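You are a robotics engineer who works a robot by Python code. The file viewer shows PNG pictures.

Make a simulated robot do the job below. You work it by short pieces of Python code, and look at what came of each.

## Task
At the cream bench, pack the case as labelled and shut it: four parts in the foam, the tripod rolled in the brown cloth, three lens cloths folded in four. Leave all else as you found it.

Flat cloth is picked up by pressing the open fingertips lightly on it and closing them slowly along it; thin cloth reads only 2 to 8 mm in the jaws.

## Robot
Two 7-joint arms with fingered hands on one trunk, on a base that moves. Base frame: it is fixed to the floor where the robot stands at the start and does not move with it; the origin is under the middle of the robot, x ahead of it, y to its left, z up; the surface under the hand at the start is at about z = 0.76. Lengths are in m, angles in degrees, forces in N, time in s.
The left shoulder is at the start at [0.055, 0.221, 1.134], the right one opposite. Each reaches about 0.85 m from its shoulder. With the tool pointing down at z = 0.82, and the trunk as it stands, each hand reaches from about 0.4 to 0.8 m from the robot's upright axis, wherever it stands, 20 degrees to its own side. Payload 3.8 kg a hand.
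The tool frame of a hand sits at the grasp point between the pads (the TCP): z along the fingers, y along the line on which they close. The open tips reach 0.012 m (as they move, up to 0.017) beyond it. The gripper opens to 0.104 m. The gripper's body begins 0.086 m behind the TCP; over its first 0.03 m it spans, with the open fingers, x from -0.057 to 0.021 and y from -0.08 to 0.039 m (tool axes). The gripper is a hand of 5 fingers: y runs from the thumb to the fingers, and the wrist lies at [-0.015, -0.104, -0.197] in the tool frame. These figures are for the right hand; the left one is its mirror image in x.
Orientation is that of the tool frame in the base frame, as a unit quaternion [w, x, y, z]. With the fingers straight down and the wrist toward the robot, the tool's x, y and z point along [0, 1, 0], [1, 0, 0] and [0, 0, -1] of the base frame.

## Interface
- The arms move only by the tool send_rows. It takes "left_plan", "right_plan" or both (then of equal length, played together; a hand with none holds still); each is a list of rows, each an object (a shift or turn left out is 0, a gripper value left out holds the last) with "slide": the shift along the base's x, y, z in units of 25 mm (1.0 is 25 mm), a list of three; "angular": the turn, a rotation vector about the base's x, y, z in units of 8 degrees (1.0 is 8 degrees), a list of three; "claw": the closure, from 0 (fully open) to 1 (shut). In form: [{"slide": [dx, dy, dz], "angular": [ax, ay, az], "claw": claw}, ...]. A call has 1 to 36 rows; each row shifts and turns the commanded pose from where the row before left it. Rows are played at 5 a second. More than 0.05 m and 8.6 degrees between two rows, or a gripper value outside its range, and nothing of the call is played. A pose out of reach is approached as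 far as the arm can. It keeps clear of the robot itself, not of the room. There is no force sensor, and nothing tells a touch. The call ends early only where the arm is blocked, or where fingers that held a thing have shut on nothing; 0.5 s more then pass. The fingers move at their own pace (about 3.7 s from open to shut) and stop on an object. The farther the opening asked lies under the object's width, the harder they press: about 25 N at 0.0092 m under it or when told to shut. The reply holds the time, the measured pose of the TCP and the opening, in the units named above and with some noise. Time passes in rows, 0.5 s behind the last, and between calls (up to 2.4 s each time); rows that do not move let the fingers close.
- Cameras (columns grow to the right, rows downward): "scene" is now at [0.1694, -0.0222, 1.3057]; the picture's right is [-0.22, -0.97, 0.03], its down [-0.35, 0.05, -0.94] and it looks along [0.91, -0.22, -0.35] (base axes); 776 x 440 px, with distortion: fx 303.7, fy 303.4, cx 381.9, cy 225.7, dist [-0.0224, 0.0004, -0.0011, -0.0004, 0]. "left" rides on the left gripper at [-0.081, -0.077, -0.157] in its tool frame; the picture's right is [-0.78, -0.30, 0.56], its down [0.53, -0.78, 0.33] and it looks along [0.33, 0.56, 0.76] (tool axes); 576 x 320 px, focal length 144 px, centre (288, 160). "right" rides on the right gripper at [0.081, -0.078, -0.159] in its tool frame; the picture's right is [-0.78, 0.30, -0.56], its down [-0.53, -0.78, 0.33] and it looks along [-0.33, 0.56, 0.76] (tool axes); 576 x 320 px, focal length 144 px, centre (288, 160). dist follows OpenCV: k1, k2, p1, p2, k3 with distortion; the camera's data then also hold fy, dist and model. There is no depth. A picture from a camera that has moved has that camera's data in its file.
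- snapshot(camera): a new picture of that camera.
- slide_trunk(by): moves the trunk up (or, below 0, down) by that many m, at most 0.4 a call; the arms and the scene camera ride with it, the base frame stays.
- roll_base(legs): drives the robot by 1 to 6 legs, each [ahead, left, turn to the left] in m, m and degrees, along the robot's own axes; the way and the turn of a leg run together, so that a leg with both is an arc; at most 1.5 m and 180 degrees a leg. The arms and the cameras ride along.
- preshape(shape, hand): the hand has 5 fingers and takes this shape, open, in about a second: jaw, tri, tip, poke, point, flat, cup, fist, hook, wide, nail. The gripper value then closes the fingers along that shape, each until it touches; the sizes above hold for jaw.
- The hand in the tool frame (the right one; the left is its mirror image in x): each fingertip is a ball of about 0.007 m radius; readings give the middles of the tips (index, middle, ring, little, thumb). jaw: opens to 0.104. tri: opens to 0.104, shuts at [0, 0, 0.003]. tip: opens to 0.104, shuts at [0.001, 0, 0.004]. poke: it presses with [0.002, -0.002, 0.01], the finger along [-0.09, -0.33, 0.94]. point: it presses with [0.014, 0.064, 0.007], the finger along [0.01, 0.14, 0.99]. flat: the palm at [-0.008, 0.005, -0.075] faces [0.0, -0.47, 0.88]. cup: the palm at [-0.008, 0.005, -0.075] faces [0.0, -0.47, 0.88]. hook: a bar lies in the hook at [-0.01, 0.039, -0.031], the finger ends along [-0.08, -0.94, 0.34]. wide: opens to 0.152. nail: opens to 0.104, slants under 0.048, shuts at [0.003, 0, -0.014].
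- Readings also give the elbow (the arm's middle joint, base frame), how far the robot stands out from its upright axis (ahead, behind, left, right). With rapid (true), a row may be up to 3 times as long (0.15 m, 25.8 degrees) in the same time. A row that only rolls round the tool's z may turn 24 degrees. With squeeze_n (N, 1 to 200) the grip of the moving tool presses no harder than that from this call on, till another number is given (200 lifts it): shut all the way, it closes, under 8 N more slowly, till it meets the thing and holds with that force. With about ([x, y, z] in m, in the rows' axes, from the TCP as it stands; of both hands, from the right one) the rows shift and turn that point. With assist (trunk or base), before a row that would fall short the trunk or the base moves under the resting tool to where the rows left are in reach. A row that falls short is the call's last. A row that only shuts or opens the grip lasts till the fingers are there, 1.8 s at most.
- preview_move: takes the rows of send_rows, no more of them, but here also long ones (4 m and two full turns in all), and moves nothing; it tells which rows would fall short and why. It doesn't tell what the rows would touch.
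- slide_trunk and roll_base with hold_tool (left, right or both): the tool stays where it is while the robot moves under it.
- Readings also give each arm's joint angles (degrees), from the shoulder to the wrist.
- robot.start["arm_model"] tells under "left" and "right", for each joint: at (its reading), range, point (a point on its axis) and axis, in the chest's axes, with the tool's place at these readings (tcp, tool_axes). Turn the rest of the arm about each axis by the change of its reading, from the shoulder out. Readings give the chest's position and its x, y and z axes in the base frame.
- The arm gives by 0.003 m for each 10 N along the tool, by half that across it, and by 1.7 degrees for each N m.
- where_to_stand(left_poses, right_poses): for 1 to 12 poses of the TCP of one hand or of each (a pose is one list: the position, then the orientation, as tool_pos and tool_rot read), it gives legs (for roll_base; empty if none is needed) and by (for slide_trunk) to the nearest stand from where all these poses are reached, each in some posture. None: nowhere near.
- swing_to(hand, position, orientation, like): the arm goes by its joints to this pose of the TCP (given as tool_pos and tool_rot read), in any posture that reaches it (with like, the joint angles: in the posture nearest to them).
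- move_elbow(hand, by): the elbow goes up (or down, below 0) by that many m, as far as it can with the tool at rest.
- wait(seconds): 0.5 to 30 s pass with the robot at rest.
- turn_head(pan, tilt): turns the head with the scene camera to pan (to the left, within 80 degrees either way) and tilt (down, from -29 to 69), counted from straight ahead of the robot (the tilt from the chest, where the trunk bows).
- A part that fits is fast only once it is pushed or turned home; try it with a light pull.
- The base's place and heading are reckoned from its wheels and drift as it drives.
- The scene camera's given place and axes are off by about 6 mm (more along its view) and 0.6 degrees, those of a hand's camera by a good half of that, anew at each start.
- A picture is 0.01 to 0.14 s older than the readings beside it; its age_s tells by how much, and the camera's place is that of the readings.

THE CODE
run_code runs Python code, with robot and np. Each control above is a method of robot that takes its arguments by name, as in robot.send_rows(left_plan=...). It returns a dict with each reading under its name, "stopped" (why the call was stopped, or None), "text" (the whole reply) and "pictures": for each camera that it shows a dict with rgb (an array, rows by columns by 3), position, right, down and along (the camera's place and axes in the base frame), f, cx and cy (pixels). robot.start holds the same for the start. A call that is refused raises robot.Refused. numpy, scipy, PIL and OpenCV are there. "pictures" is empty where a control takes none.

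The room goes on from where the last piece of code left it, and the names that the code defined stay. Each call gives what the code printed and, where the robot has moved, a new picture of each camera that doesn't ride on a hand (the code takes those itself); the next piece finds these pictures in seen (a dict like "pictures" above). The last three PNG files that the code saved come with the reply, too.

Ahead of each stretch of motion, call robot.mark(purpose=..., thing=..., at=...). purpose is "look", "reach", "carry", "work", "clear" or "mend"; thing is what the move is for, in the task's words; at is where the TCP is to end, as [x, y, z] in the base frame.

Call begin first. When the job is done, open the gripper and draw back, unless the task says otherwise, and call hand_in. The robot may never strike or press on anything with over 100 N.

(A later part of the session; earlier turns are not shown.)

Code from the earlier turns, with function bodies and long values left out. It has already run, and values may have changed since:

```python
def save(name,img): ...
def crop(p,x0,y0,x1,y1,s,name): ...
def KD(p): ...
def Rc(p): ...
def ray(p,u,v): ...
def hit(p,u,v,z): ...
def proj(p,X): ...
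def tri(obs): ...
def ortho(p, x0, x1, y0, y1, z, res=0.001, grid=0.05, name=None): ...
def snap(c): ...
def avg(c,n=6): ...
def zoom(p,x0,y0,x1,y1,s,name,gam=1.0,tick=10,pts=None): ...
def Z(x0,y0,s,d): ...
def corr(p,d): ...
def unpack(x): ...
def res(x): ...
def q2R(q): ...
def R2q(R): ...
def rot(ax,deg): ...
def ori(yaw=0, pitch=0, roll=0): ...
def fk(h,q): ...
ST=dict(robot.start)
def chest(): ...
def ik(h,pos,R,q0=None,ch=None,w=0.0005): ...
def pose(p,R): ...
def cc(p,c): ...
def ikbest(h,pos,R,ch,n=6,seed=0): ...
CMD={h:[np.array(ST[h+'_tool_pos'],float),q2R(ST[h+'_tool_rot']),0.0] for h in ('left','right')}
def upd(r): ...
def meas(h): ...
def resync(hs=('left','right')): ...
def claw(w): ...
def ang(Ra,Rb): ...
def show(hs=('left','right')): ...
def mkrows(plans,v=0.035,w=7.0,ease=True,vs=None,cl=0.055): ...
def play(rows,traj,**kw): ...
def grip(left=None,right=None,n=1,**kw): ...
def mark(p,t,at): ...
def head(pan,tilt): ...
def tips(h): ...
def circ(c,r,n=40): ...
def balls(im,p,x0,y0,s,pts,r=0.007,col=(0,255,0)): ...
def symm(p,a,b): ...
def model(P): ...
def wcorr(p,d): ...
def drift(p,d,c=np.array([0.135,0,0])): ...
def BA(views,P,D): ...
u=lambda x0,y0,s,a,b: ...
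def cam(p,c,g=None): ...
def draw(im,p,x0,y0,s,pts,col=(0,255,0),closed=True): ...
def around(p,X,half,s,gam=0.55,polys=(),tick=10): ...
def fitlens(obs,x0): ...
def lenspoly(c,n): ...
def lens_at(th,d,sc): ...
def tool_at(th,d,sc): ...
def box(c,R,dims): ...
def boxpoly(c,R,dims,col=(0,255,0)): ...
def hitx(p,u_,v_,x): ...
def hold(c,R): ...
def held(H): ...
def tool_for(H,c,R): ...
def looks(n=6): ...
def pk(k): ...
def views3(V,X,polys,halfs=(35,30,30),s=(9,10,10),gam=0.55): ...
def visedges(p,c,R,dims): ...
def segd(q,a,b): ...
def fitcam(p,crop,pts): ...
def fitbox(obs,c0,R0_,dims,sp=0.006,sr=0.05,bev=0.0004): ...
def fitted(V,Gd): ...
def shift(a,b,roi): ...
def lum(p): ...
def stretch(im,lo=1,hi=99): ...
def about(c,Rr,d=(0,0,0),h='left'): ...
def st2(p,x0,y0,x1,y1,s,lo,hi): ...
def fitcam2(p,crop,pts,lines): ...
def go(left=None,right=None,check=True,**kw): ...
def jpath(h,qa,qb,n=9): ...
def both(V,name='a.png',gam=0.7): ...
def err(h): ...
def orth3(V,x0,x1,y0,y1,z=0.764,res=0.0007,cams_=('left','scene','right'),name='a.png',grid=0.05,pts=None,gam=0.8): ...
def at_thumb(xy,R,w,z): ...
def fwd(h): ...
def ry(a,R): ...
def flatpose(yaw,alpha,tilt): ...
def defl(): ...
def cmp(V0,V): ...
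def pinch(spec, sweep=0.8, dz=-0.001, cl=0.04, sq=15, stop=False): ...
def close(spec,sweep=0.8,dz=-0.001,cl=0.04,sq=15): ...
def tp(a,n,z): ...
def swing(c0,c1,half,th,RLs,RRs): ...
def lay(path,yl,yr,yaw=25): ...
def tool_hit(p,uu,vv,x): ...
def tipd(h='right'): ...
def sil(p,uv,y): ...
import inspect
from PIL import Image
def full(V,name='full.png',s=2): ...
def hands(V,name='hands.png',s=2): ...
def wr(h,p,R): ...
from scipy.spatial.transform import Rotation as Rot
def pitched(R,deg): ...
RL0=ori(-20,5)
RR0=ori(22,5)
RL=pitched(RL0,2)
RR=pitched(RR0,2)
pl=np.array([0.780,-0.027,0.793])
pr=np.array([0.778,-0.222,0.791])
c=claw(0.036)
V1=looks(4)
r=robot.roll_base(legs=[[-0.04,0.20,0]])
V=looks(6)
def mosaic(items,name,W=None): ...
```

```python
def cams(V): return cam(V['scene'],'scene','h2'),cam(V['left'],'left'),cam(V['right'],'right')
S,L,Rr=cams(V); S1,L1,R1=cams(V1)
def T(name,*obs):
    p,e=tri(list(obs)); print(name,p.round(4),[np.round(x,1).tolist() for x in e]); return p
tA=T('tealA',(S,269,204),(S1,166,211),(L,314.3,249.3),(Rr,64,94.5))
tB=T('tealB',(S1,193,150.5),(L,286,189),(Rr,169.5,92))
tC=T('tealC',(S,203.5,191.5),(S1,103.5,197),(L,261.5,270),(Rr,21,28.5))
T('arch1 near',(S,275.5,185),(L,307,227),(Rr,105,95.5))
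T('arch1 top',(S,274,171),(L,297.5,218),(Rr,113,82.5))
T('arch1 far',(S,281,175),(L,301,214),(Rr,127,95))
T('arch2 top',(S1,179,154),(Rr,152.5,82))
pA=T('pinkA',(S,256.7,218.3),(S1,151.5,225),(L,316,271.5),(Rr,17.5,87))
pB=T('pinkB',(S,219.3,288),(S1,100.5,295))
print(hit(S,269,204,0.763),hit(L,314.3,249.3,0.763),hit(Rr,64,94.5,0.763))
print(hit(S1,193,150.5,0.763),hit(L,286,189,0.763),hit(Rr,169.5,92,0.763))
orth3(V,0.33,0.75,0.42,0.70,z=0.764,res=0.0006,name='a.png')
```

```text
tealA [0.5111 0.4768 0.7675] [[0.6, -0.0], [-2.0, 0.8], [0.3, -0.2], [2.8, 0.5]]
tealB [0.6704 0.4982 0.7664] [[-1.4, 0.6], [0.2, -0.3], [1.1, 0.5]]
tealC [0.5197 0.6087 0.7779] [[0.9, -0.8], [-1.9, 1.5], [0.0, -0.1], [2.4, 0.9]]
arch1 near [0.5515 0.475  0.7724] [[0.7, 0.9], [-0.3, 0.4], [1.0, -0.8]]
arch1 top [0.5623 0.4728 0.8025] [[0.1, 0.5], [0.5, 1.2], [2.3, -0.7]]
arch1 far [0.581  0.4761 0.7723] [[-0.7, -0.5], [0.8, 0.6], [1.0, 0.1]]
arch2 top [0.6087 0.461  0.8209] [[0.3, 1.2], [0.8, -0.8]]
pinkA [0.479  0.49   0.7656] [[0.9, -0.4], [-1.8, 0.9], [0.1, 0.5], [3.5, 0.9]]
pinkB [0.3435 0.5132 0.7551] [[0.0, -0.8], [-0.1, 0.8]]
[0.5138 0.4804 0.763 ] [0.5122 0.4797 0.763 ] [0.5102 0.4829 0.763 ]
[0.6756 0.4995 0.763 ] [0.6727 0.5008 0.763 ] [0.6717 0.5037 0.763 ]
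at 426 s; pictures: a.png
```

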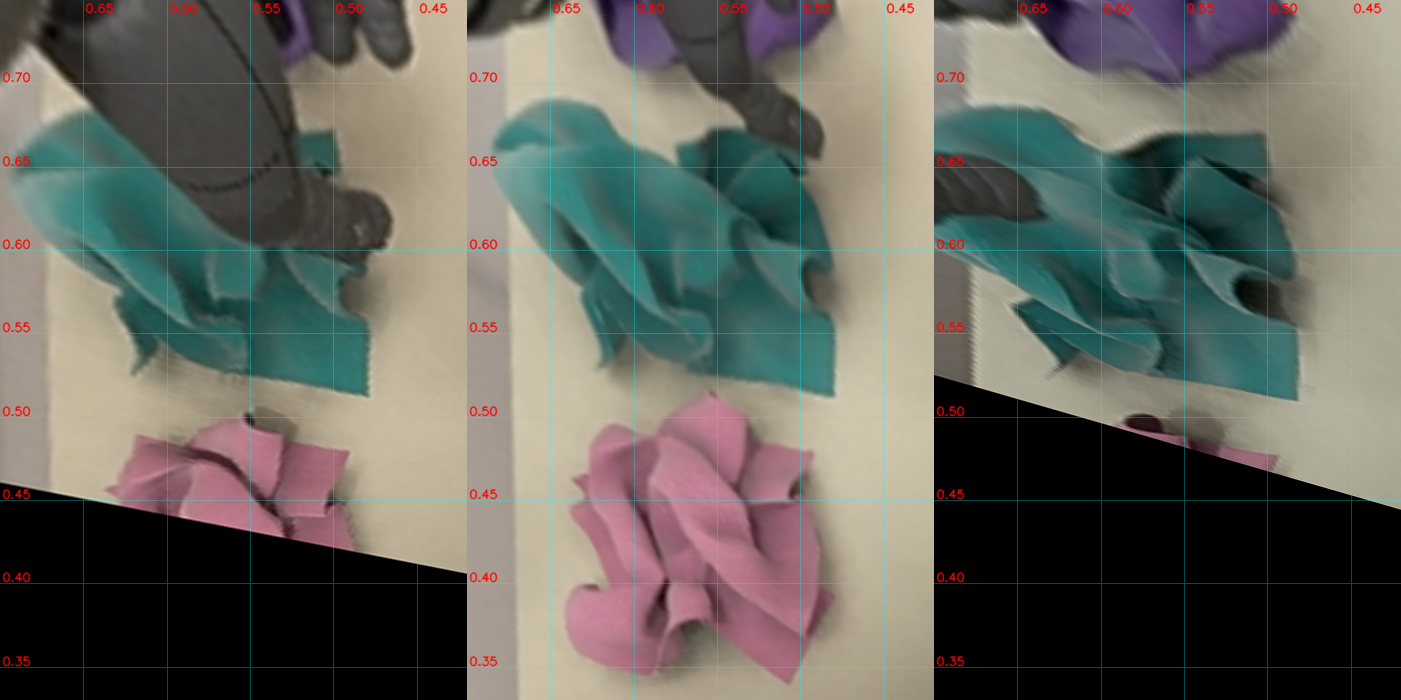

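```python
am=robot.start['arm_model']
print([j['range'] for j in am['left']['joints']] if 'joints' in am['left'] else am['left'].keys())
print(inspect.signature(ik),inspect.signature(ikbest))
import dis
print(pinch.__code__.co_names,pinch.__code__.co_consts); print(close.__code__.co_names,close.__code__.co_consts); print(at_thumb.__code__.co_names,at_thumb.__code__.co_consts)
for yaw in [30,45,55]:
    R=ori(yaw,2); p=at_thumb((0.521,0.490),R,0.034,0.770)
    print(yaw,p.round(4))
    print(ikbest('left',p,R))
print(tipd('left'))
```

```text
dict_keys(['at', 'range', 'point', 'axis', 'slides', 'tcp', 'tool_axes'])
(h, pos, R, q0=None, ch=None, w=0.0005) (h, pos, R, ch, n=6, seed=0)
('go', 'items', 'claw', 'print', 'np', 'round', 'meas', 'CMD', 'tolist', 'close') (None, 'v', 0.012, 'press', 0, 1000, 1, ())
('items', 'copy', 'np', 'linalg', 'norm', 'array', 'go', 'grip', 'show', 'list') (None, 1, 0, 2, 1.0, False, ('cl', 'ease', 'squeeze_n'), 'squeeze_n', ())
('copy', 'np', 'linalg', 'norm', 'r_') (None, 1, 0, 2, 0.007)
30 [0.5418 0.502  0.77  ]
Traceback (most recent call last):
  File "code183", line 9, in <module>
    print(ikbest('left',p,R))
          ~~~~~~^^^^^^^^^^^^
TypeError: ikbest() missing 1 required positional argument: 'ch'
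at 426 s; pictures: none, as the robot has not moved
```

```python
print(np.array(am['left']['range']).tolist(), np.array(am['right']['range']).tolist())
for yaw in [30,45,55]:
    R=ori(yaw,2); p=at_thumb((0.521,0.490),R,0.034,0.770)
    print(yaw,p.round(4))
    print(ikbest('left',p,R,chest()))
print(tipd('left'))
dis.dis(close) if False else None
```

```text
[[-66.0, 170.0], [-23.0, 147.0], [-147.0, 147.0], [2.0, 144.0], [-164.0, 164.0], [-115.0, 115.0], [-172.0, 172.0]] [[-66.0, 170.0], [-23.0, 147.0], [-147.0, 147.0], [2.0, 144.0], [-164.0, 164.0], [-115.0, 115.0], [-172.0, 172.0]]
30 [0.5418 0.502  0.77  ]
(array([  7.1232,   2.5401,   5.2061, 118.8141, -13.248 , -81.4531,  23.2543]), np.float64(0.00012299982758238), np.float64(25.185905111104958), array([[0.1138, 0.3522, 1.1326],
       [0.1136, 0.4212, 1.1326],
       [0.1107, 0.425 , 1.0451],
       [0.1333, 0.4367, 0.8401],
       [0.2399, 0.4456, 0.8617],
       [0.4379, 0.4593, 0.9635],
       [0.4679, 0.4767, 0.9206]]))
45 [0.538 0.507 0.77 ]
(array([ 49.3168,  63.4204, -64.1699, 116.9741,  23.7741, -87.1015,  99.2285]), np.float64(9.894871650793082e-05), np.float64(27.02587325560482), array([[0.1138, 0.3522, 1.1326],
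       [0.1136, 0.4212, 1.1326],
       [0.1387, 0.4996, 1.1025],
       [0.2225, 0.6708, 1.0229],
       [0.3078, 0.6089, 0.9947],
       [0.4486, 0.4388, 0.9635],
       [0.4731, 0.4634, 0.9206]]))
55 [0.5348 0.5097 0.77  ]
(array([ 10.8851,   0.1151,   0.748 , 114.9689, -30.6058, -91.2423,  46.2571]), np.float64(0.00011378411004156675), np.float64(23.11507147036309), array([[0.1138, 0.3522, 1.1326],
       [0.1136, 0.4212, 1.1326],
       [0.1164, 0.4213, 1.045 ],
       [0.1527, 0.4221, 0.8416],
       [0.2597, 0.4239, 0.8627],
       [0.4586, 0.4271, 0.9635],
       [0.4785, 0.4555, 0.9206]]))
[0.0516 0.0519 0.0513 0.0355]
at 426 s; pictures: none, as the robot has not moved
```

```python
R=ori(48,2); w=0.034
p=at_thumb((0.521,0.490),R,w,0.770)
mark('reach','lens cloth (teal)',p.tolist())
go(left=[(p+[0,-0.01,0.07],R,claw(w)),(p+[0,0,0.022],R,claw(w))],v=0.03,w=8)
show(['left']); print(tips('left').round(4))
V=looks(5); S,L,Rr=cams(V)
mosaic([(V['left'],240,130,350,250,7),(V['right'],0,10,190,120,5)],'b.png')
```

```text
t 428.4 stopped None
left [0.5369 0.5067 0.7921] err [-0.2 -1.1  0.1] ang 0.3 open 0.0347 q [32.4, 56.1, -40.6, 118.6, 18.0, -95.8, 90.2] elb [0.2048, 0.6519, 0.978]
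[[0.5577 0.5206 0.7888]
 [0.5454 0.5325 0.7893]
 [0.5323 0.543  0.7929]
 [0.5233 0.5547 0.8052]
 [0.5204 0.4881 0.788 ]]
at 428 s; pictures: scene, b.png
```

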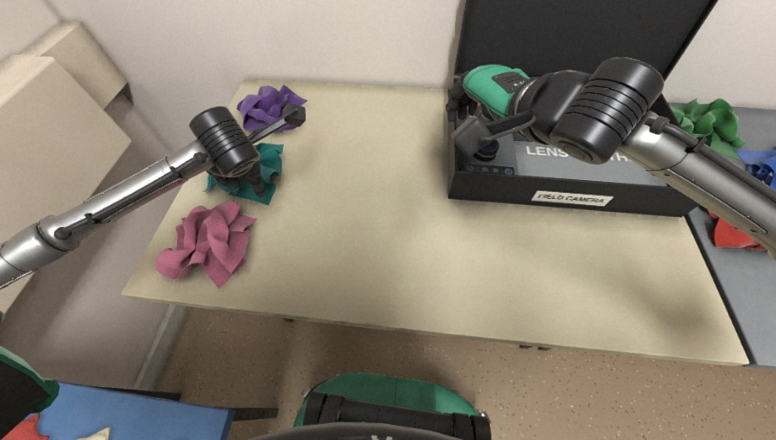

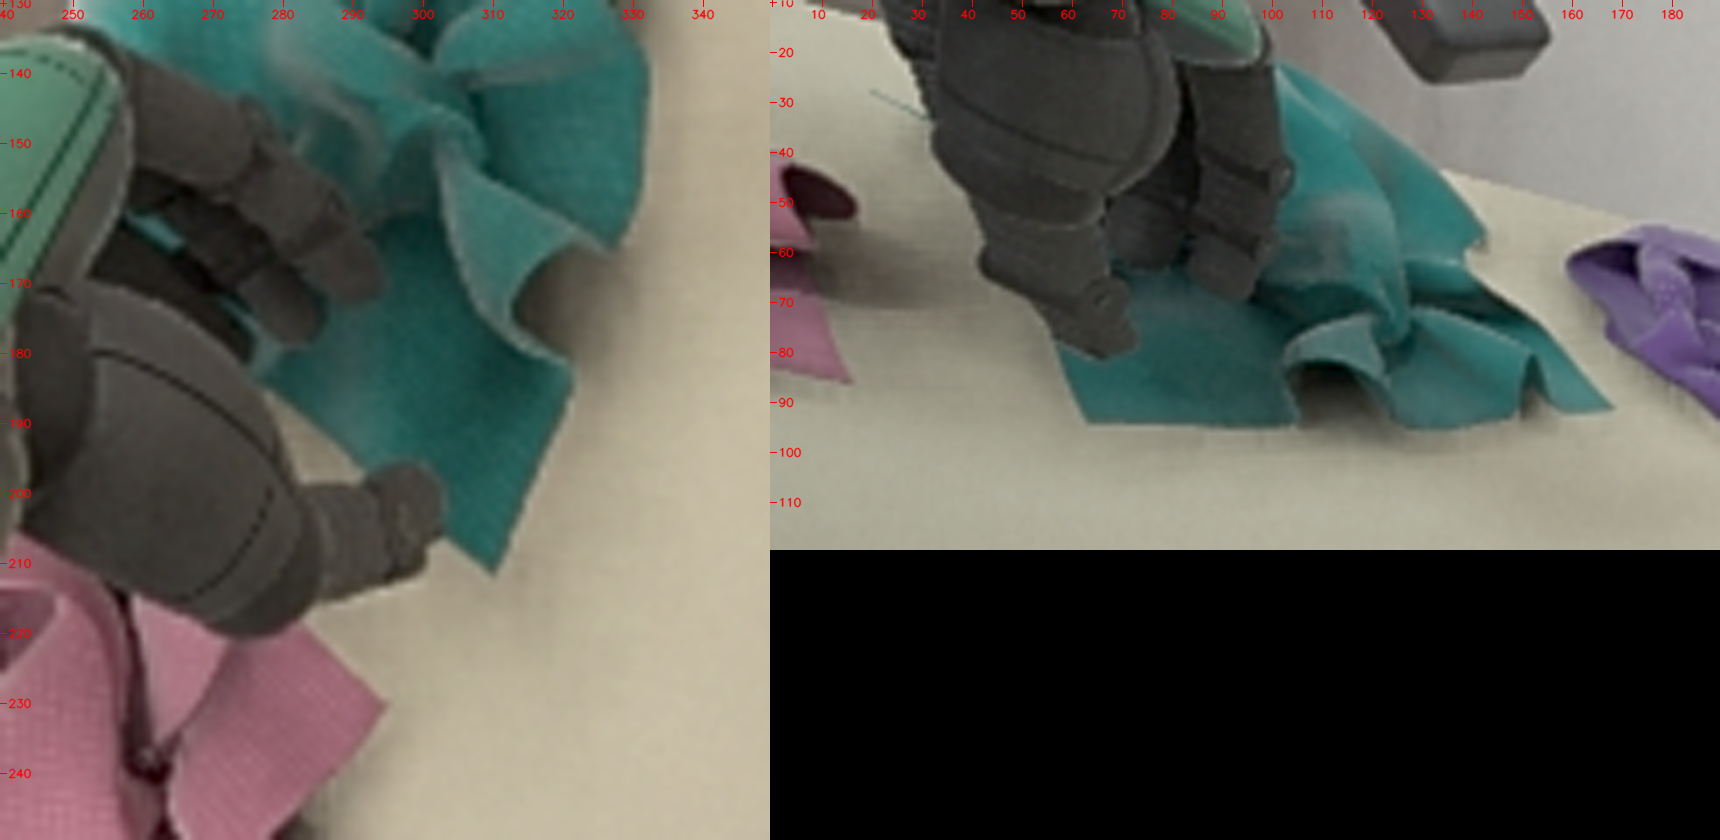

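```python
for uv in [(310,212),(321.5,183),(276,184),(311,175),(303,160)]:
    print(uv,hit(L,*uv,0.764).round(4))
print(proj(L,tips('left')))
```

```text
(310, 212) [0.5129 0.481  0.764 ]
(321.5, 183) [0.556  0.4809 0.764 ]
(276, 184) [0.5265 0.5598 0.764 ]
(311, 175) [0.5618 0.5016 0.764 ]
(303, 160) [0.5809 0.5263 0.764 ]
[[291.7395 169.1926]
 [282.5456 174.4544]
 [272.9243 179.7198]
 [260.2035 180.7509]
 [299.2233 202.3501]]
at 428 s; pictures: none, as the robot has not moved
```

```python
p=at_thumb((0.523,0.4905),R,w,0.770)
pinch({'left':(p,R,w)})
V=looks(3); S,L,Rr=cams(V)
mosaic([(V['left'],240,130,350,250,7),(V['right'],0,10,190,120,5)],'b.png')
```

```text
press {'left': [0.5, -1.9, 3.1]}
t 432.2 stopped None
left [0.5481 0.5167 0.772 ] err [-0.1 -1.7  3. ] ang 0.3 open 0.0059 q [31.7, 55.1, -41.1, 114.2, 16.4, -91.7, 89.7] elb [0.2041, 0.648, 0.973]
at 432 s; pictures: scene, b.png
```

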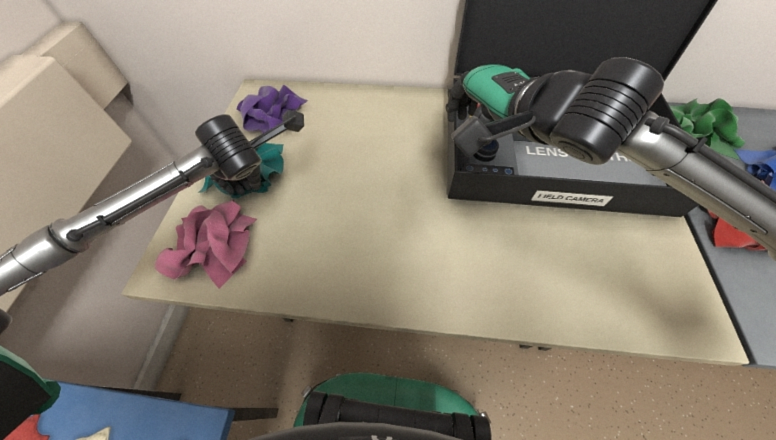

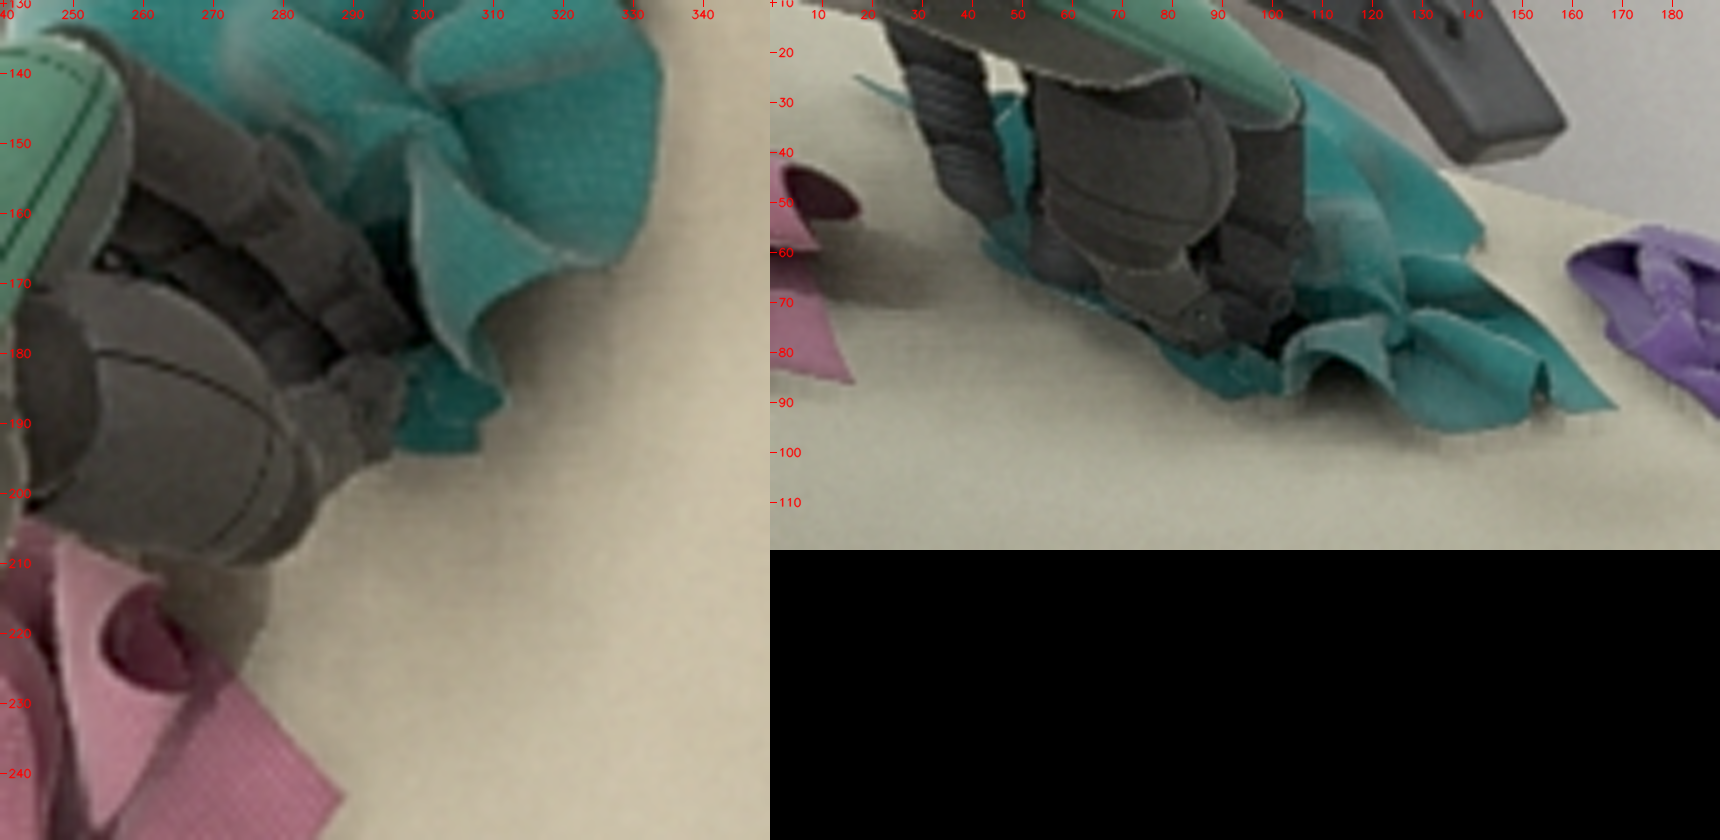

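```python
mark('carry','lens cloth (teal)',[0.62,0.40,1.21])
p0=CMD['left'][0].copy()
pr0=CMD['right'][0].copy()
go(left=[(p0+[0,0,0.04],ori(45,4),1),(np.array([0.57,0.50,0.95]),ori(15,18),1),(np.array([0.62,0.40,1.21]),ori(-35,50),1)],
   right=[(pr0+[-0.005,0.005,0.005],ori(27,24),claw(0.04)),(np.array([0.55,0.18,0.95]),ori(35,42),claw(0.045)),(np.array([0.51,0.22,0.99]),ori(42,68),claw(0.045))],v=0.03,w=8)
show()
V=looks(3); full(V); hands(V)
```

```text
t 436.6 stopped None
left [0.62   0.3982 1.2105] err [ 0.  -1.8  0.5] ang 0.2 open 0.0035 q [58.8, 68.8, -21.5, 116.9, 82.5, -36.3, 7.2] elb [0.2189, 0.6889, 1.08]
right [0.5099 0.2193 0.9902] err [-0.1 -0.7  0.2] ang 0.3 open 0.0445 q [9.2, 35.3, -34.4, 133.1, -38.2, -9.4, 66.0] elb [0.1411, -0.177, 0.8849]
at 437 s; pictures: scene, full.png, hands.png
```

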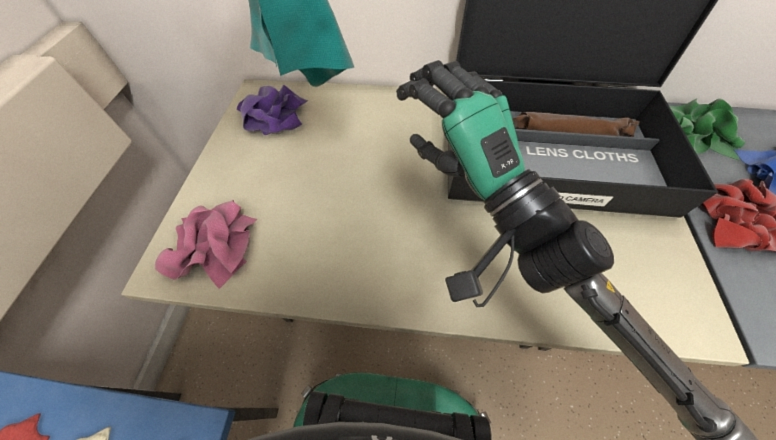

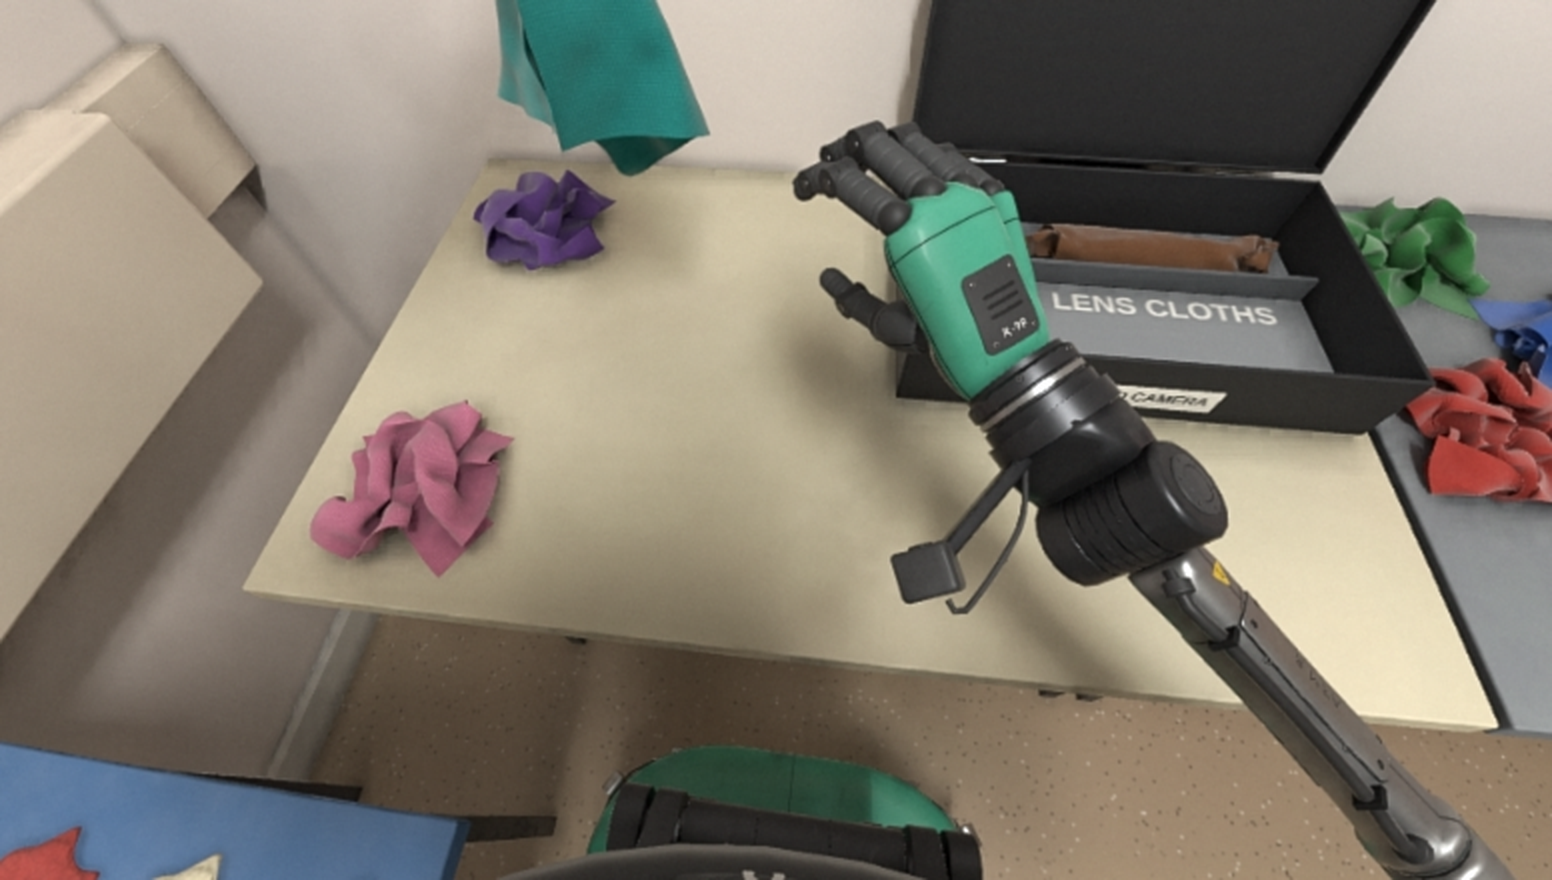

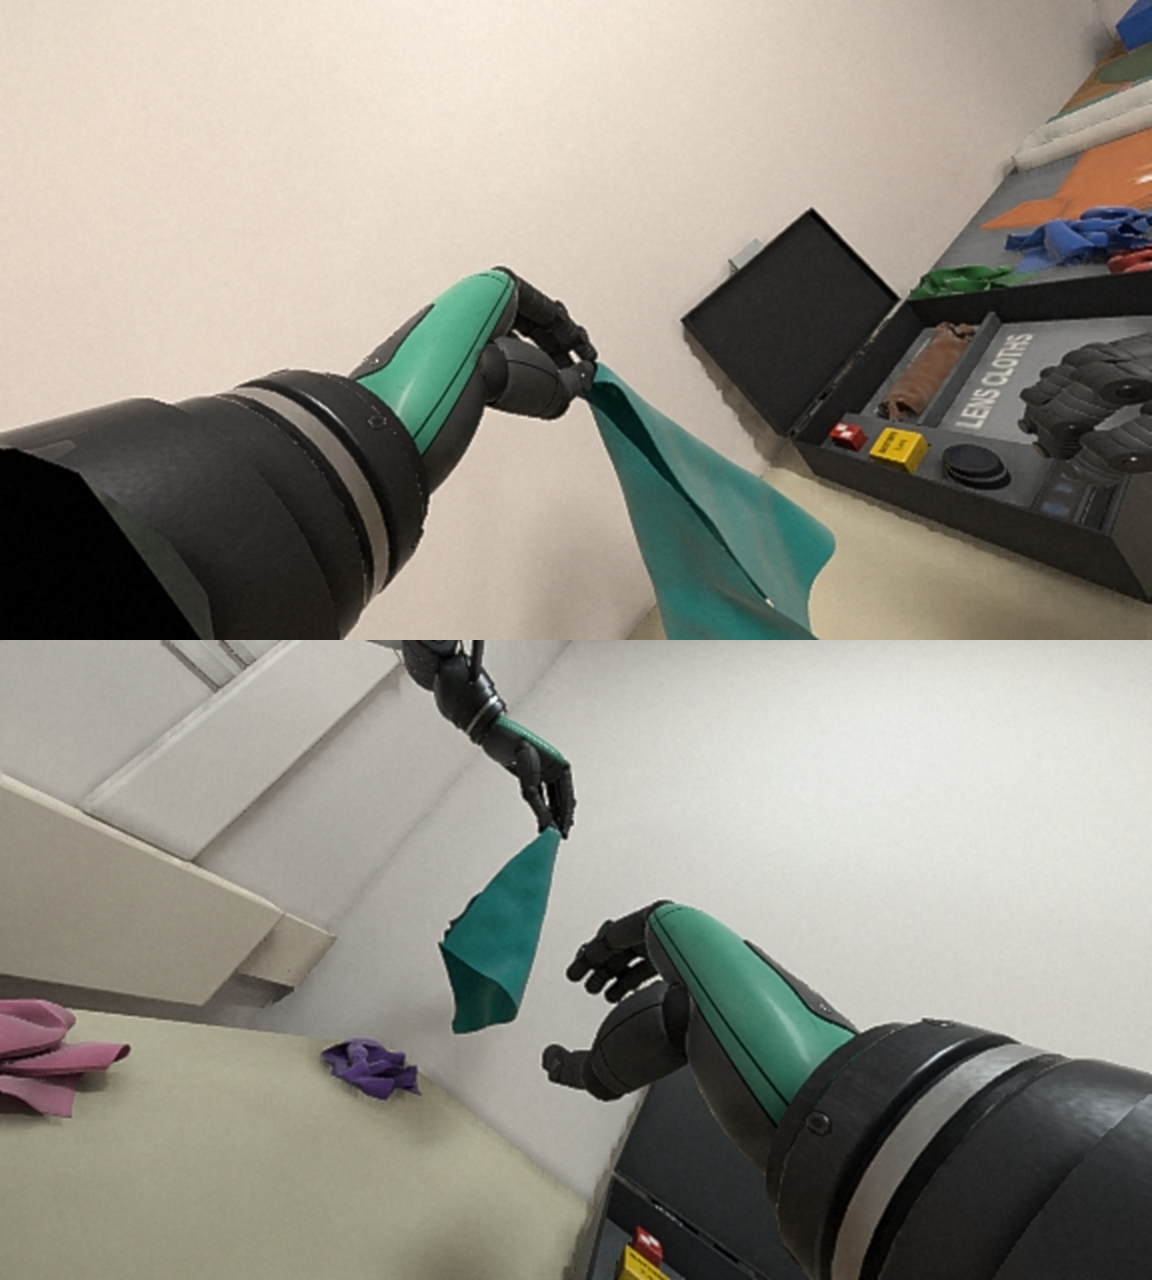

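```python
V=looks(6); S,L,Rr=cams(V)
mosaic([(V['scene'],235,0,365,100,6),(V['right'],205,85,295,205,7)],'a.png')
mosaic([(V['left'],280,165,430,320,6)],'b.png')
```

```text
at 440 s; pictures: a.png, b.png
```

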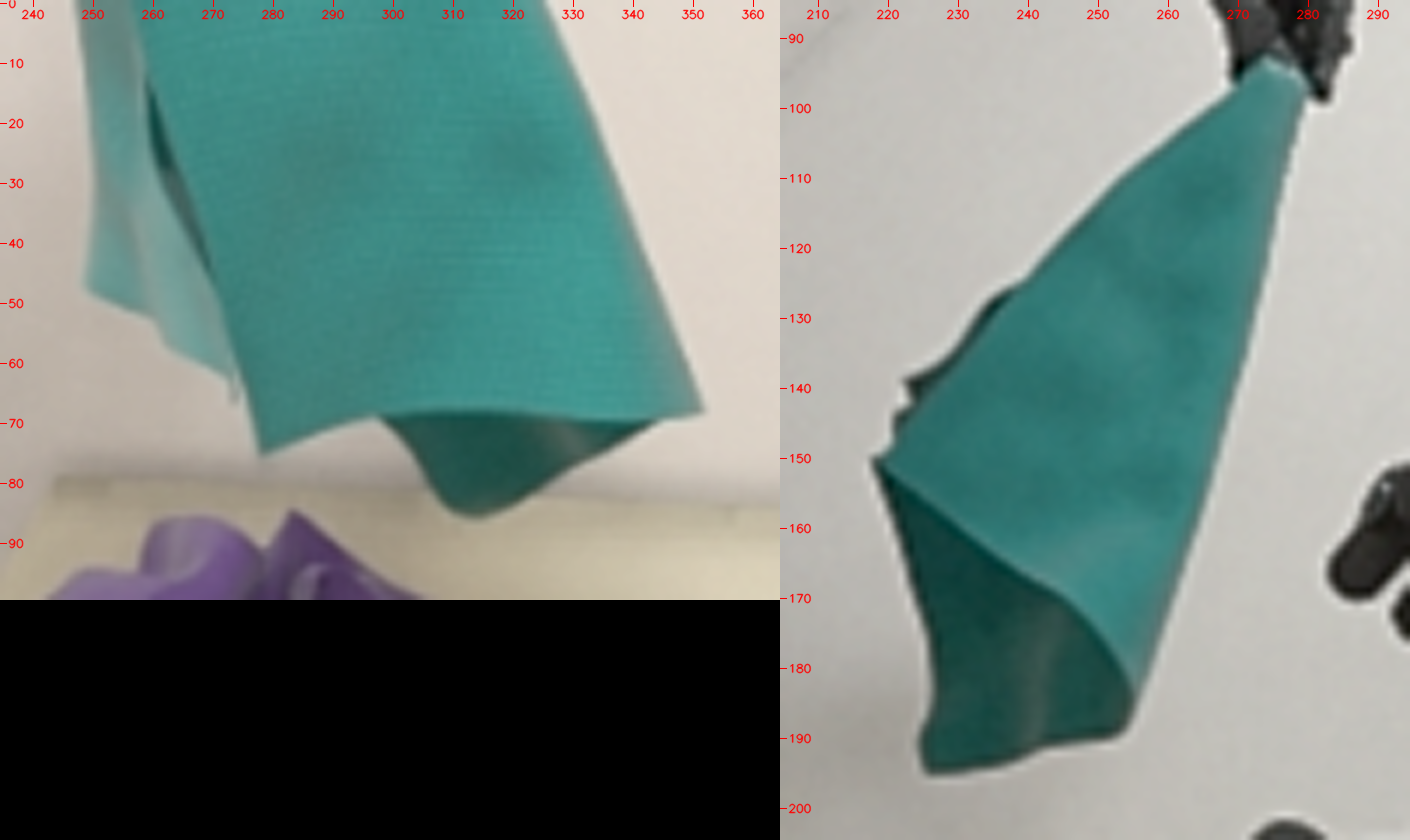

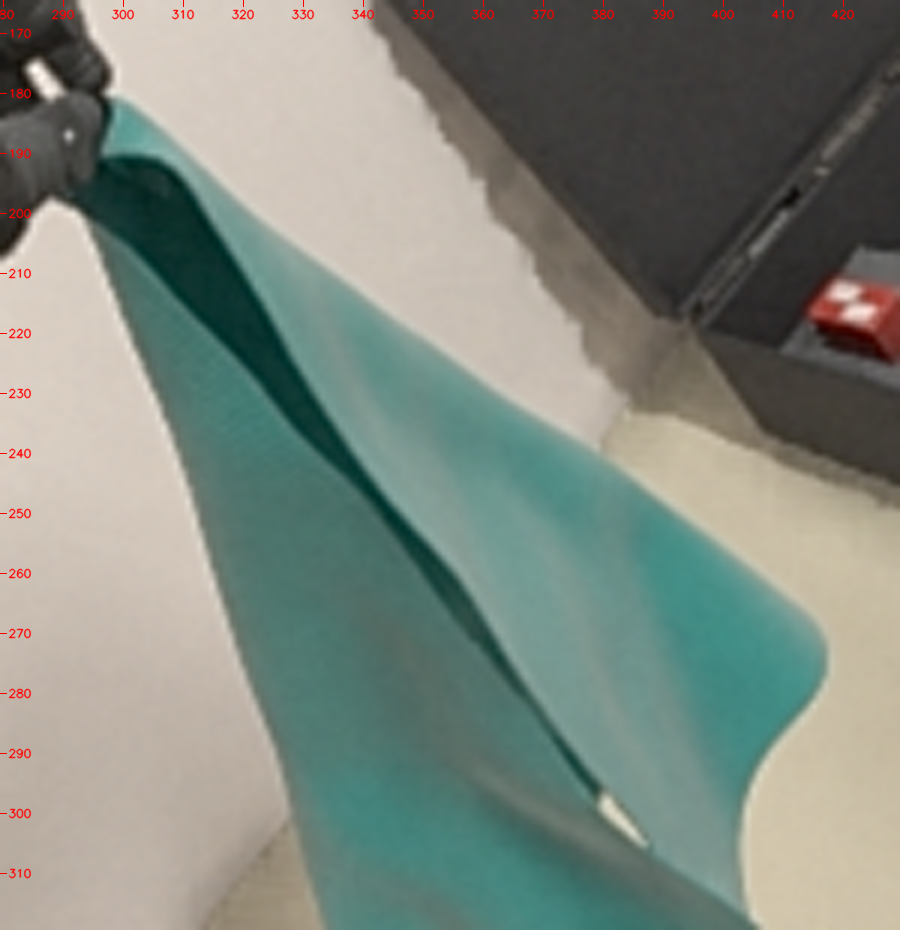

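```python
def epi(pa,uv,pb,zs):
    return np.array([proj(pb,hit(pa,*uv,z)).ravel() for z in zs]).round(1)
zs=np.arange(0.90,1.08,0.02)
for uv in [(278,75.3),(273.5,66.5),(249,48),(261,56),(352,68),(314,85.5),(312,68)]:
    print(uv,[(round(z,2),*e) for z,e in zip(zs,epi(S,uv,Rr,zs).tolist())])
B=T('B',(S,278,75.3),(Rr,217.5,150))
print(np.linalg.norm(B-meas('left')[0]))
```

```text
(278, 75.3) [(np.float64(0.9), 215.3, 186.5), (np.float64(0.92), 216.3, 180.9), (np.float64(0.94), 217.3, 174.5), (np.float64(0.96), 218.6, 167.1), (np.float64(0.98), 220.0, 158.4), (np.float64(1.0), 221.7, 148.1), (np.float64(1.02), 223.8, 135.7), (np.float64(1.04), 226.3, 120.5), (np.float64(1.06), 229.5, 101.4), (np.float64(1.08), 233.6, 76.7)]
(273.5, 66.5) [(np.float64(0.9), 217.2, 185.7), (np.float64(0.92), 218.1, 180.5), (np.float64(0.94), 219.1, 174.5), (np.float64(0.96), 220.2, 167.6), (np.float64(0.98), 221.6, 159.5), (np.float64(1.0), 223.2, 149.9), (np.float64(1.02), 225.1, 138.3), (np.float64(1.04), 227.5, 124.2), (np.float64(1.06), 230.5, 106.4), (np.float64(1.08), 234.3, 83.5)]
(249, 48) [(np.float64(0.9), 214.7, 180.5), (np.float64(0.92), 215.4, 176.0), (np.float64(0.94), 216.3, 170.8), (np.float64(0.96), 217.3, 164.9), (np.float64(0.98), 218.4, 158.0), (np.float64(1.0), 219.8, 149.8), (np.float64(1.02), 221.4, 139.9), (np.float64(1.04), 223.4, 127.9), (np.float64(1.06), 225.9, 112.9), (np.float64(1.08), 229.1, 93.6)]
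(261, 56) [(np.float64(0.9), 216.3, 183.0), (np.float64(0.92), 217.1, 178.2), (np.float64(0.94), 218.0, 172.7), (np.float64(0.96), 219.1, 166.3), (np.float64(0.98), 220.3, 158.9), (np.float64(1.0), 221.8, 150.1), (np.float64(1.02), 223.5, 139.6), (np.float64(1.04), 225.7, 126.7), (np.float64(1.06), 228.4, 110.5), (np.float64(1.08), 231.9, 89.7)]
(352, 68) [(np.float64(0.9), 253.3, 209.3), (np.float64(0.92), 254.4, 203.6), (np.float64(0.94), 255.7, 197.1), (np.float64(0.96), 257.2, 189.5), (np.float64(0.98), 259.0, 180.7), (np.float64(1.0), 261.0, 170.2), (np.float64(1.02), 263.5, 157.5), (np.float64(1.04), 266.5, 142.0), (np.float64(1.06), 270.4, 122.5), (np.float64(1.08), 275.4, 97.1)]
(314, 85.5) [(np.float64(0.9), 227.8, 197.2), (np.float64(0.92), 228.9, 190.9), (np.float64(0.94), 230.2, 183.8), (np.float64(0.96), 231.7, 175.5), (np.float64(0.98), 233.4, 165.7), (np.float64(1.0), 235.4, 154.2), (np.float64(1.02), 237.9, 140.3), (np.float64(1.04), 240.9, 123.1), (np.float64(1.06), 244.7, 101.6), (np.float64(1.08), 249.7, 73.5)]
(312, 68) [(np.float64(0.9), 233.9, 196.8), (np.float64(0.92), 234.8, 191.3), (np.float64(0.94), 236.0, 185.0), (np.float64(0.96), 237.3, 177.7), (np.float64(0.98), 238.8, 169.2), (np.float64(1.0), 240.7, 159.2), (np.float64(1.02), 242.9, 147.0), (np.float64(1.04), 245.6, 132.1), (np.float64(1.06), 248.9, 113.4), (np.float64(1.08), 253.3, 89.2)]
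B [0.5696 0.4074 0.994 ] [[-1.9, 2.1], [1.9, 0.3]]
0.2225252195268323
at 440 s; pictures: none, as the robot has not moved
```

```python
def curve3d(pa,ca,pb,cb,zs=np.arange(0.80,1.25,0.0005),off=(0,0)):
    cb=np.array(cb,float)+off; out=[]
    for uv in ca:
        P3=np.array([hit(pa,*uv,z) for z in zs]); q=proj(pb,P3)
        d=np.full(len(zs),1e9)
        for a,b in zip(cb[:-1],cb[1:]):
            t=np.clip(((q-a)@(b-a))/((b-a)@(b-a)),0,1); d=np.minimum(d,np.linalg.norm(q-(a+t[:,None]*(b-a)),axis=1))
        i=d.argmin(); out.append(np.r_[P3[i],d[i]])
    return np.array(out)
np.set_printoptions(suppress=True,precision=4,linewidth=160)
off=(3.5,0)
print(curve3d(S,[(278,75.3),(287,71.8),(297,68.8),(312,68),(330,69.3),(343,69.3),(352,68)],Rr,[(217.5,150),(226,155.5),(236,162.5),(245,168.5),(251,175),(255.5,184),(254,189)],off=off))
print(T('C',(S,273.5,66.5),(Rr,221+3,143))); print(T('C2',(S,249,48),(Rr,222.5+3,139)))
print('side edge',curve3d(S,[(278,75.3),(275,60),(270,45),(265,30),(260,15)],Rr,[(217.5,150),(226,140),(240,124),(253,110),(270,98)],off=off))
print(proj(Rr,tips('left')), proj(Rr,meas('left')[0]))
print(S['position'],L['position'],Rr['position'])
print(proj(L,B))
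```

```text
[[0.5714 0.4047 0.996  0.0582]
 [0.5812 0.3952 0.9955 0.104 ]
 [0.5902 0.3837 0.995  0.0573]
 [0.5972 0.3646 0.993  0.0482]
 [0.5989 0.3396 0.9915 0.1121]
 [0.6103 0.3242 0.9855 0.0962]
 [0.6317 0.3163 0.975  0.0158]]
C [0.5649 0.4037 1.0121] [[-0.2, 0.2], [0.2, 0.0]]
[0.5649 0.4037 1.0121]
C2 [0.5886 0.4377 1.0249] [[2.4, -2.3], [-1.9, -0.4]]
[0.5886 0.4377 1.0249]
side edge [[0.5691 0.4034 0.9975 0.0538]
 [0.5678 0.4    1.0195 0.0482]
 [0.573  0.403  1.0355 0.0612]
 [0.5774 0.4055 1.051  0.0247]
 [0.582  0.4082 1.0655 0.0655]]
[[282.9406  96.4628]
 [278.8803  97.6334]
 [274.4232  98.1342]
 [271.7799  95.2309]
 [278.1355  95.9538]] [[278.7109  95.8988]]
[0.2083 0.2092 1.2354] [0.428  0.4342 1.2542] [0.3258 0.1605 0.975 ]
[[409.8139 346.3121]]
at 440 s; pictures: none, as the robot has not moved
```

```python
def hd(a): a=np.radians(a); return np.array([np.cos(a),np.sin(a),0])
UP=np.array([0,0,1.])
def rv(ax,deg): ax=np.array(ax,float); return Rot.from_rotvec(ax/np.linalg.norm(ax)*np.radians(deg)).as_matrix()
e2=hd(-48); n_=hd(-138)
RG=rv(n_,-20)@ori(42,125)
print('z',RG[:,2],RG[:,2]@e2,'y',RG[:,1])
dL=np.array([-0.02,-0.08,0.06])
Bn=np.array([0.571,0.405,0.996])+dL
Gp=Bn+0.014*UP+0.014*e2-0.002*n_
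pre=Gp+[0,0,-0.045]+0.01*n_
print(Gp,wr('right',pre,RG), ik('right',pre,RG,np.array(ST['right_joint angles']))[:3])
```

```text
z [0.74   0.4023 0.539 ] 0.1961746949690111 y [-0.2388 -0.592   0.7698]
[0.5619 0.3159 1.07  ] [0.4429 0.2811 0.8336] (array([  46.3941,    2.5806,  -76.2595,   71.507 , -117.6432,  -89.2992,  160.402 ]), np.float64(0.0002683199582398119), array([[ 0.1149,  0.0467,  1.1333],
       [ 0.1152, -0.0223,  1.1333],
       [ 0.1683, -0.0261,  1.0639],
       [ 0.2988, -0.0061,  0.9049],
       [ 0.355 ,  0.0787,  0.8661],
       [ 0.4428,  0.2812,  0.8332],
       [ 0.4674,  0.2792,  0.8823]]))
at 440 s; pictures: none, as the robot has not moved
```

```python
RG=rv(n_,-20)@ori(42,120)
dL=np.array([-0.02,-0.08,0.085])
Bn=np.array([0.571,0.405,0.996])+dL
Gp=Bn+0.014*UP+0.014*e2-0.002*n_
pre=Gp+[0,0,-0.045]+0.012*n_
pL=CMD['left'][0]+dL; RLh=CMD['left'][1]
print(pre,wr('right',pre,RG))
r=go(left=[(pL,RLh,1),(pL,RLh,1)],right=[(pre+[-0.02,-0.04,-0.02],rv(n_,-12)@ori(42,100),claw(0.04)),(pre,RG,claw(0.04))],v=0.02,pv=True)
print(r['text'] if isinstance(r,dict) else r)
```

```text
[0.5529 0.3079 1.05  ] [0.4311 0.266  0.8677]
preview 10 rows: every row is in reach
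left fingertips at the last pose, as now bent (base frame): [[0.603, 0.308, 1.3], [0.611, 0.325, 1.298], [0.617, 0.341, 1.297], [0.619, 0.357, 1.306], [0.599, 0.32, 1.294]]
right fingertips at the last pose, as now bent (base frame): [[0.547, 0.297, 1.078], [0.558, 0.284, 1.072], [0.565, 0.271, 1.065], [0.565, 0.254, 1.056], [0.56, 0.325, 1.027]]
every row is in reach
left fingertips at the last pose, as now bent (base frame): [[0.603, 0.308, 1.3], [0.611, 0.325, 1.298], [0.617, 0.341, 1.297], [0.619, 0.357, 1.306], [0.599, 0.32, 1.294]]
right fingertips at the last pose, as now bent (base frame): [[0.547, 0.297, 1.078], [0.558, 0.284, 1.072], [0.565, 0.271, 1.065], [0.565, 0.254, 1.056], [0.56, 0.325, 1.027]]
at 442 s; pictures: scene
```

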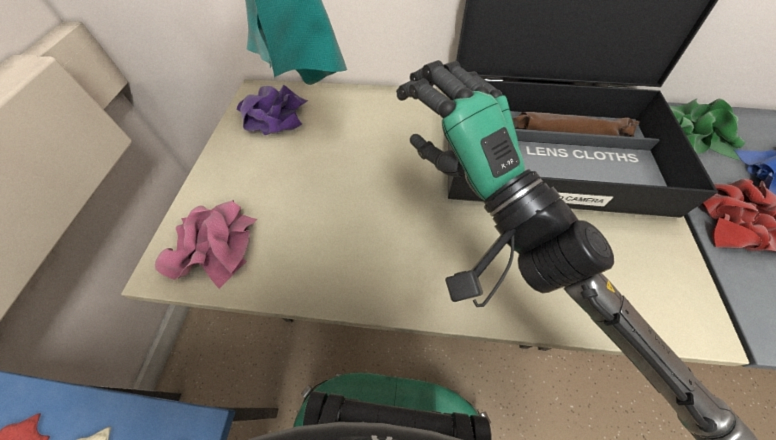

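```python
mark('reach','lens cloth (teal), second corner',Gp.tolist())
pre=Gp+[0,0,-0.058]+0.016*n_
go(left=[(pL,RLh,1),(pL,RLh,1)],right=[(pre+[-0.02,-0.045,-0.02],rv(n_,-12)@ori(42,102),claw(0.04)),(pre,RG,claw(0.04))],v=0.016,w=6)
show()
V=looks(3); V=looks(3); S,L,Rr=cams(V)
mosaic([(V['scene'],230,0,420,130,5),(V['right'],210,90,350,230,6)],'a.png')
```

```text
t 445.8 stopped None
left [0.6009 0.3189 1.2952] err [ 0.9 -1.1  0.2] ang 0.3 open 0.0035 q [82.1, 51.8, -29.9, 115.7, 67.0, -55.5, 23.5] elb [0.304, 0.641, 1.1019]
right [0.55   0.3047 1.0382] err [ 0.  -0.5  1.2] ang 0.2 open 0.0402 q [18.5, -8.8, -41.3, 82.2, 20.7, 62.4, -2.2] elb [0.184, 0.042, 0.8548]
at 446 s; pictures: scene, a.png
```

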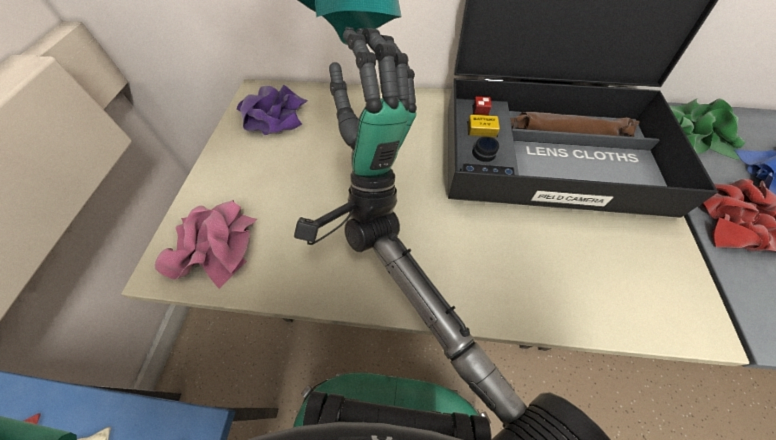

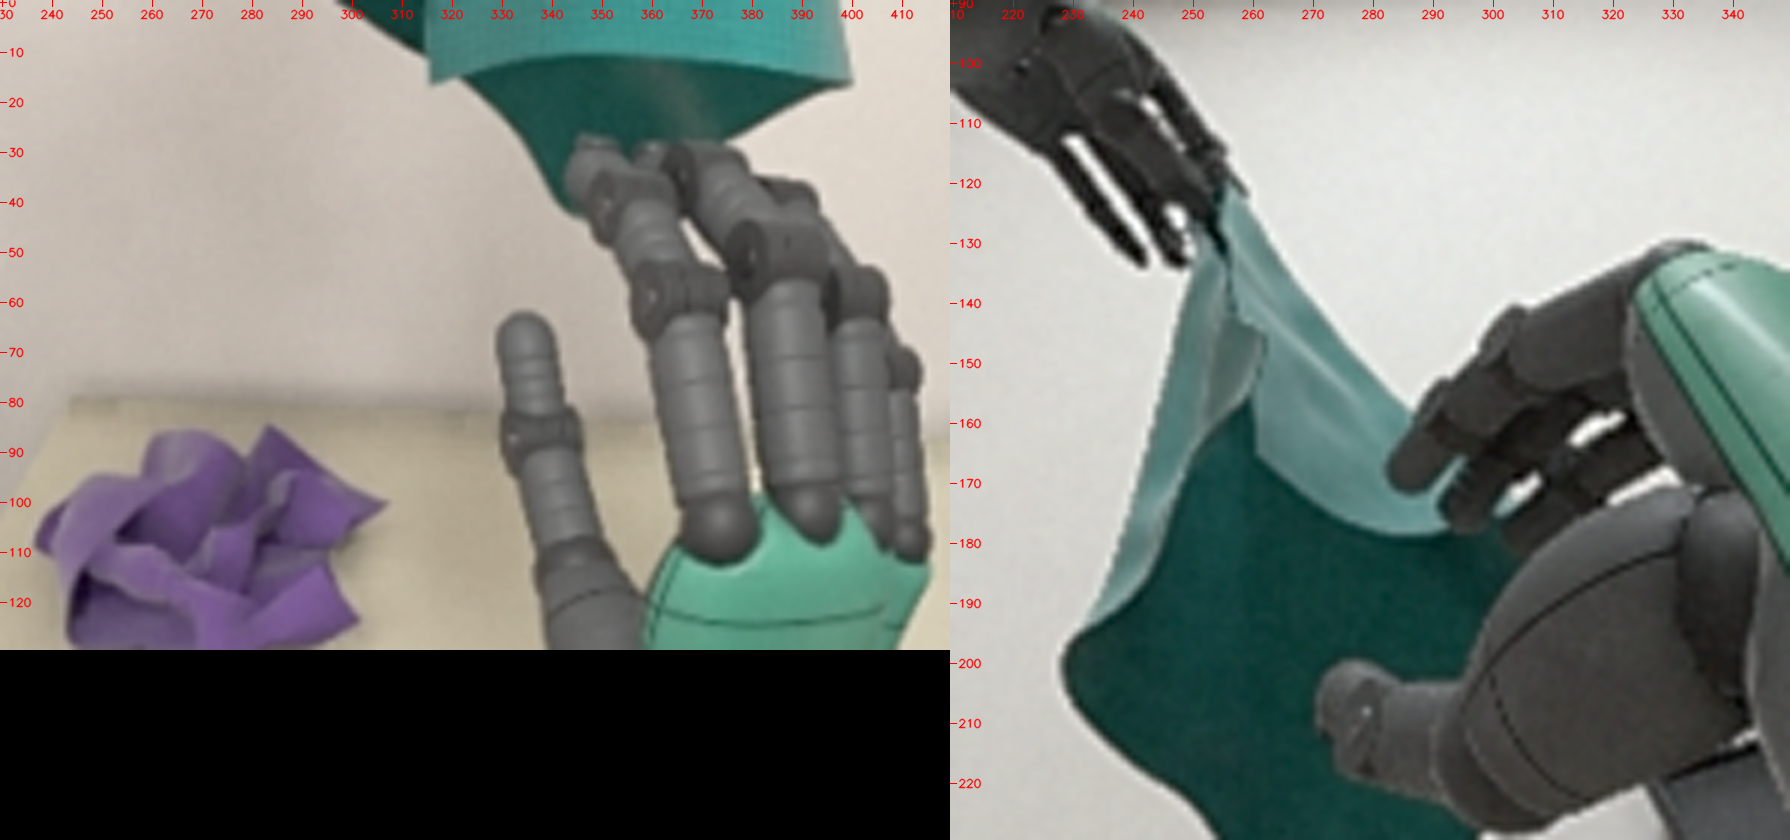

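```python
V=looks(4); S,L,Rr=cams(V)
mosaic([(V['scene'],280,0,410,90,6),(V['right'],225,110,315,220,8)],'a.png')
print(proj(S,tips('right'))); print(proj(Rr,tips('right')))
```

```text
[[348.2522  36.4121]
 [360.2061  37.3801]
 [373.4907  41.    ]
 [389.0521  50.0725]
 [333.1048  70.2994]]
[[286.7963 166.7909]
 [295.0341 172.2849]
 [304.9387 176.7146]
 [318.4788 178.9878]
 [276.7712 204.5101]]
at 448 s; pictures: a.png
```

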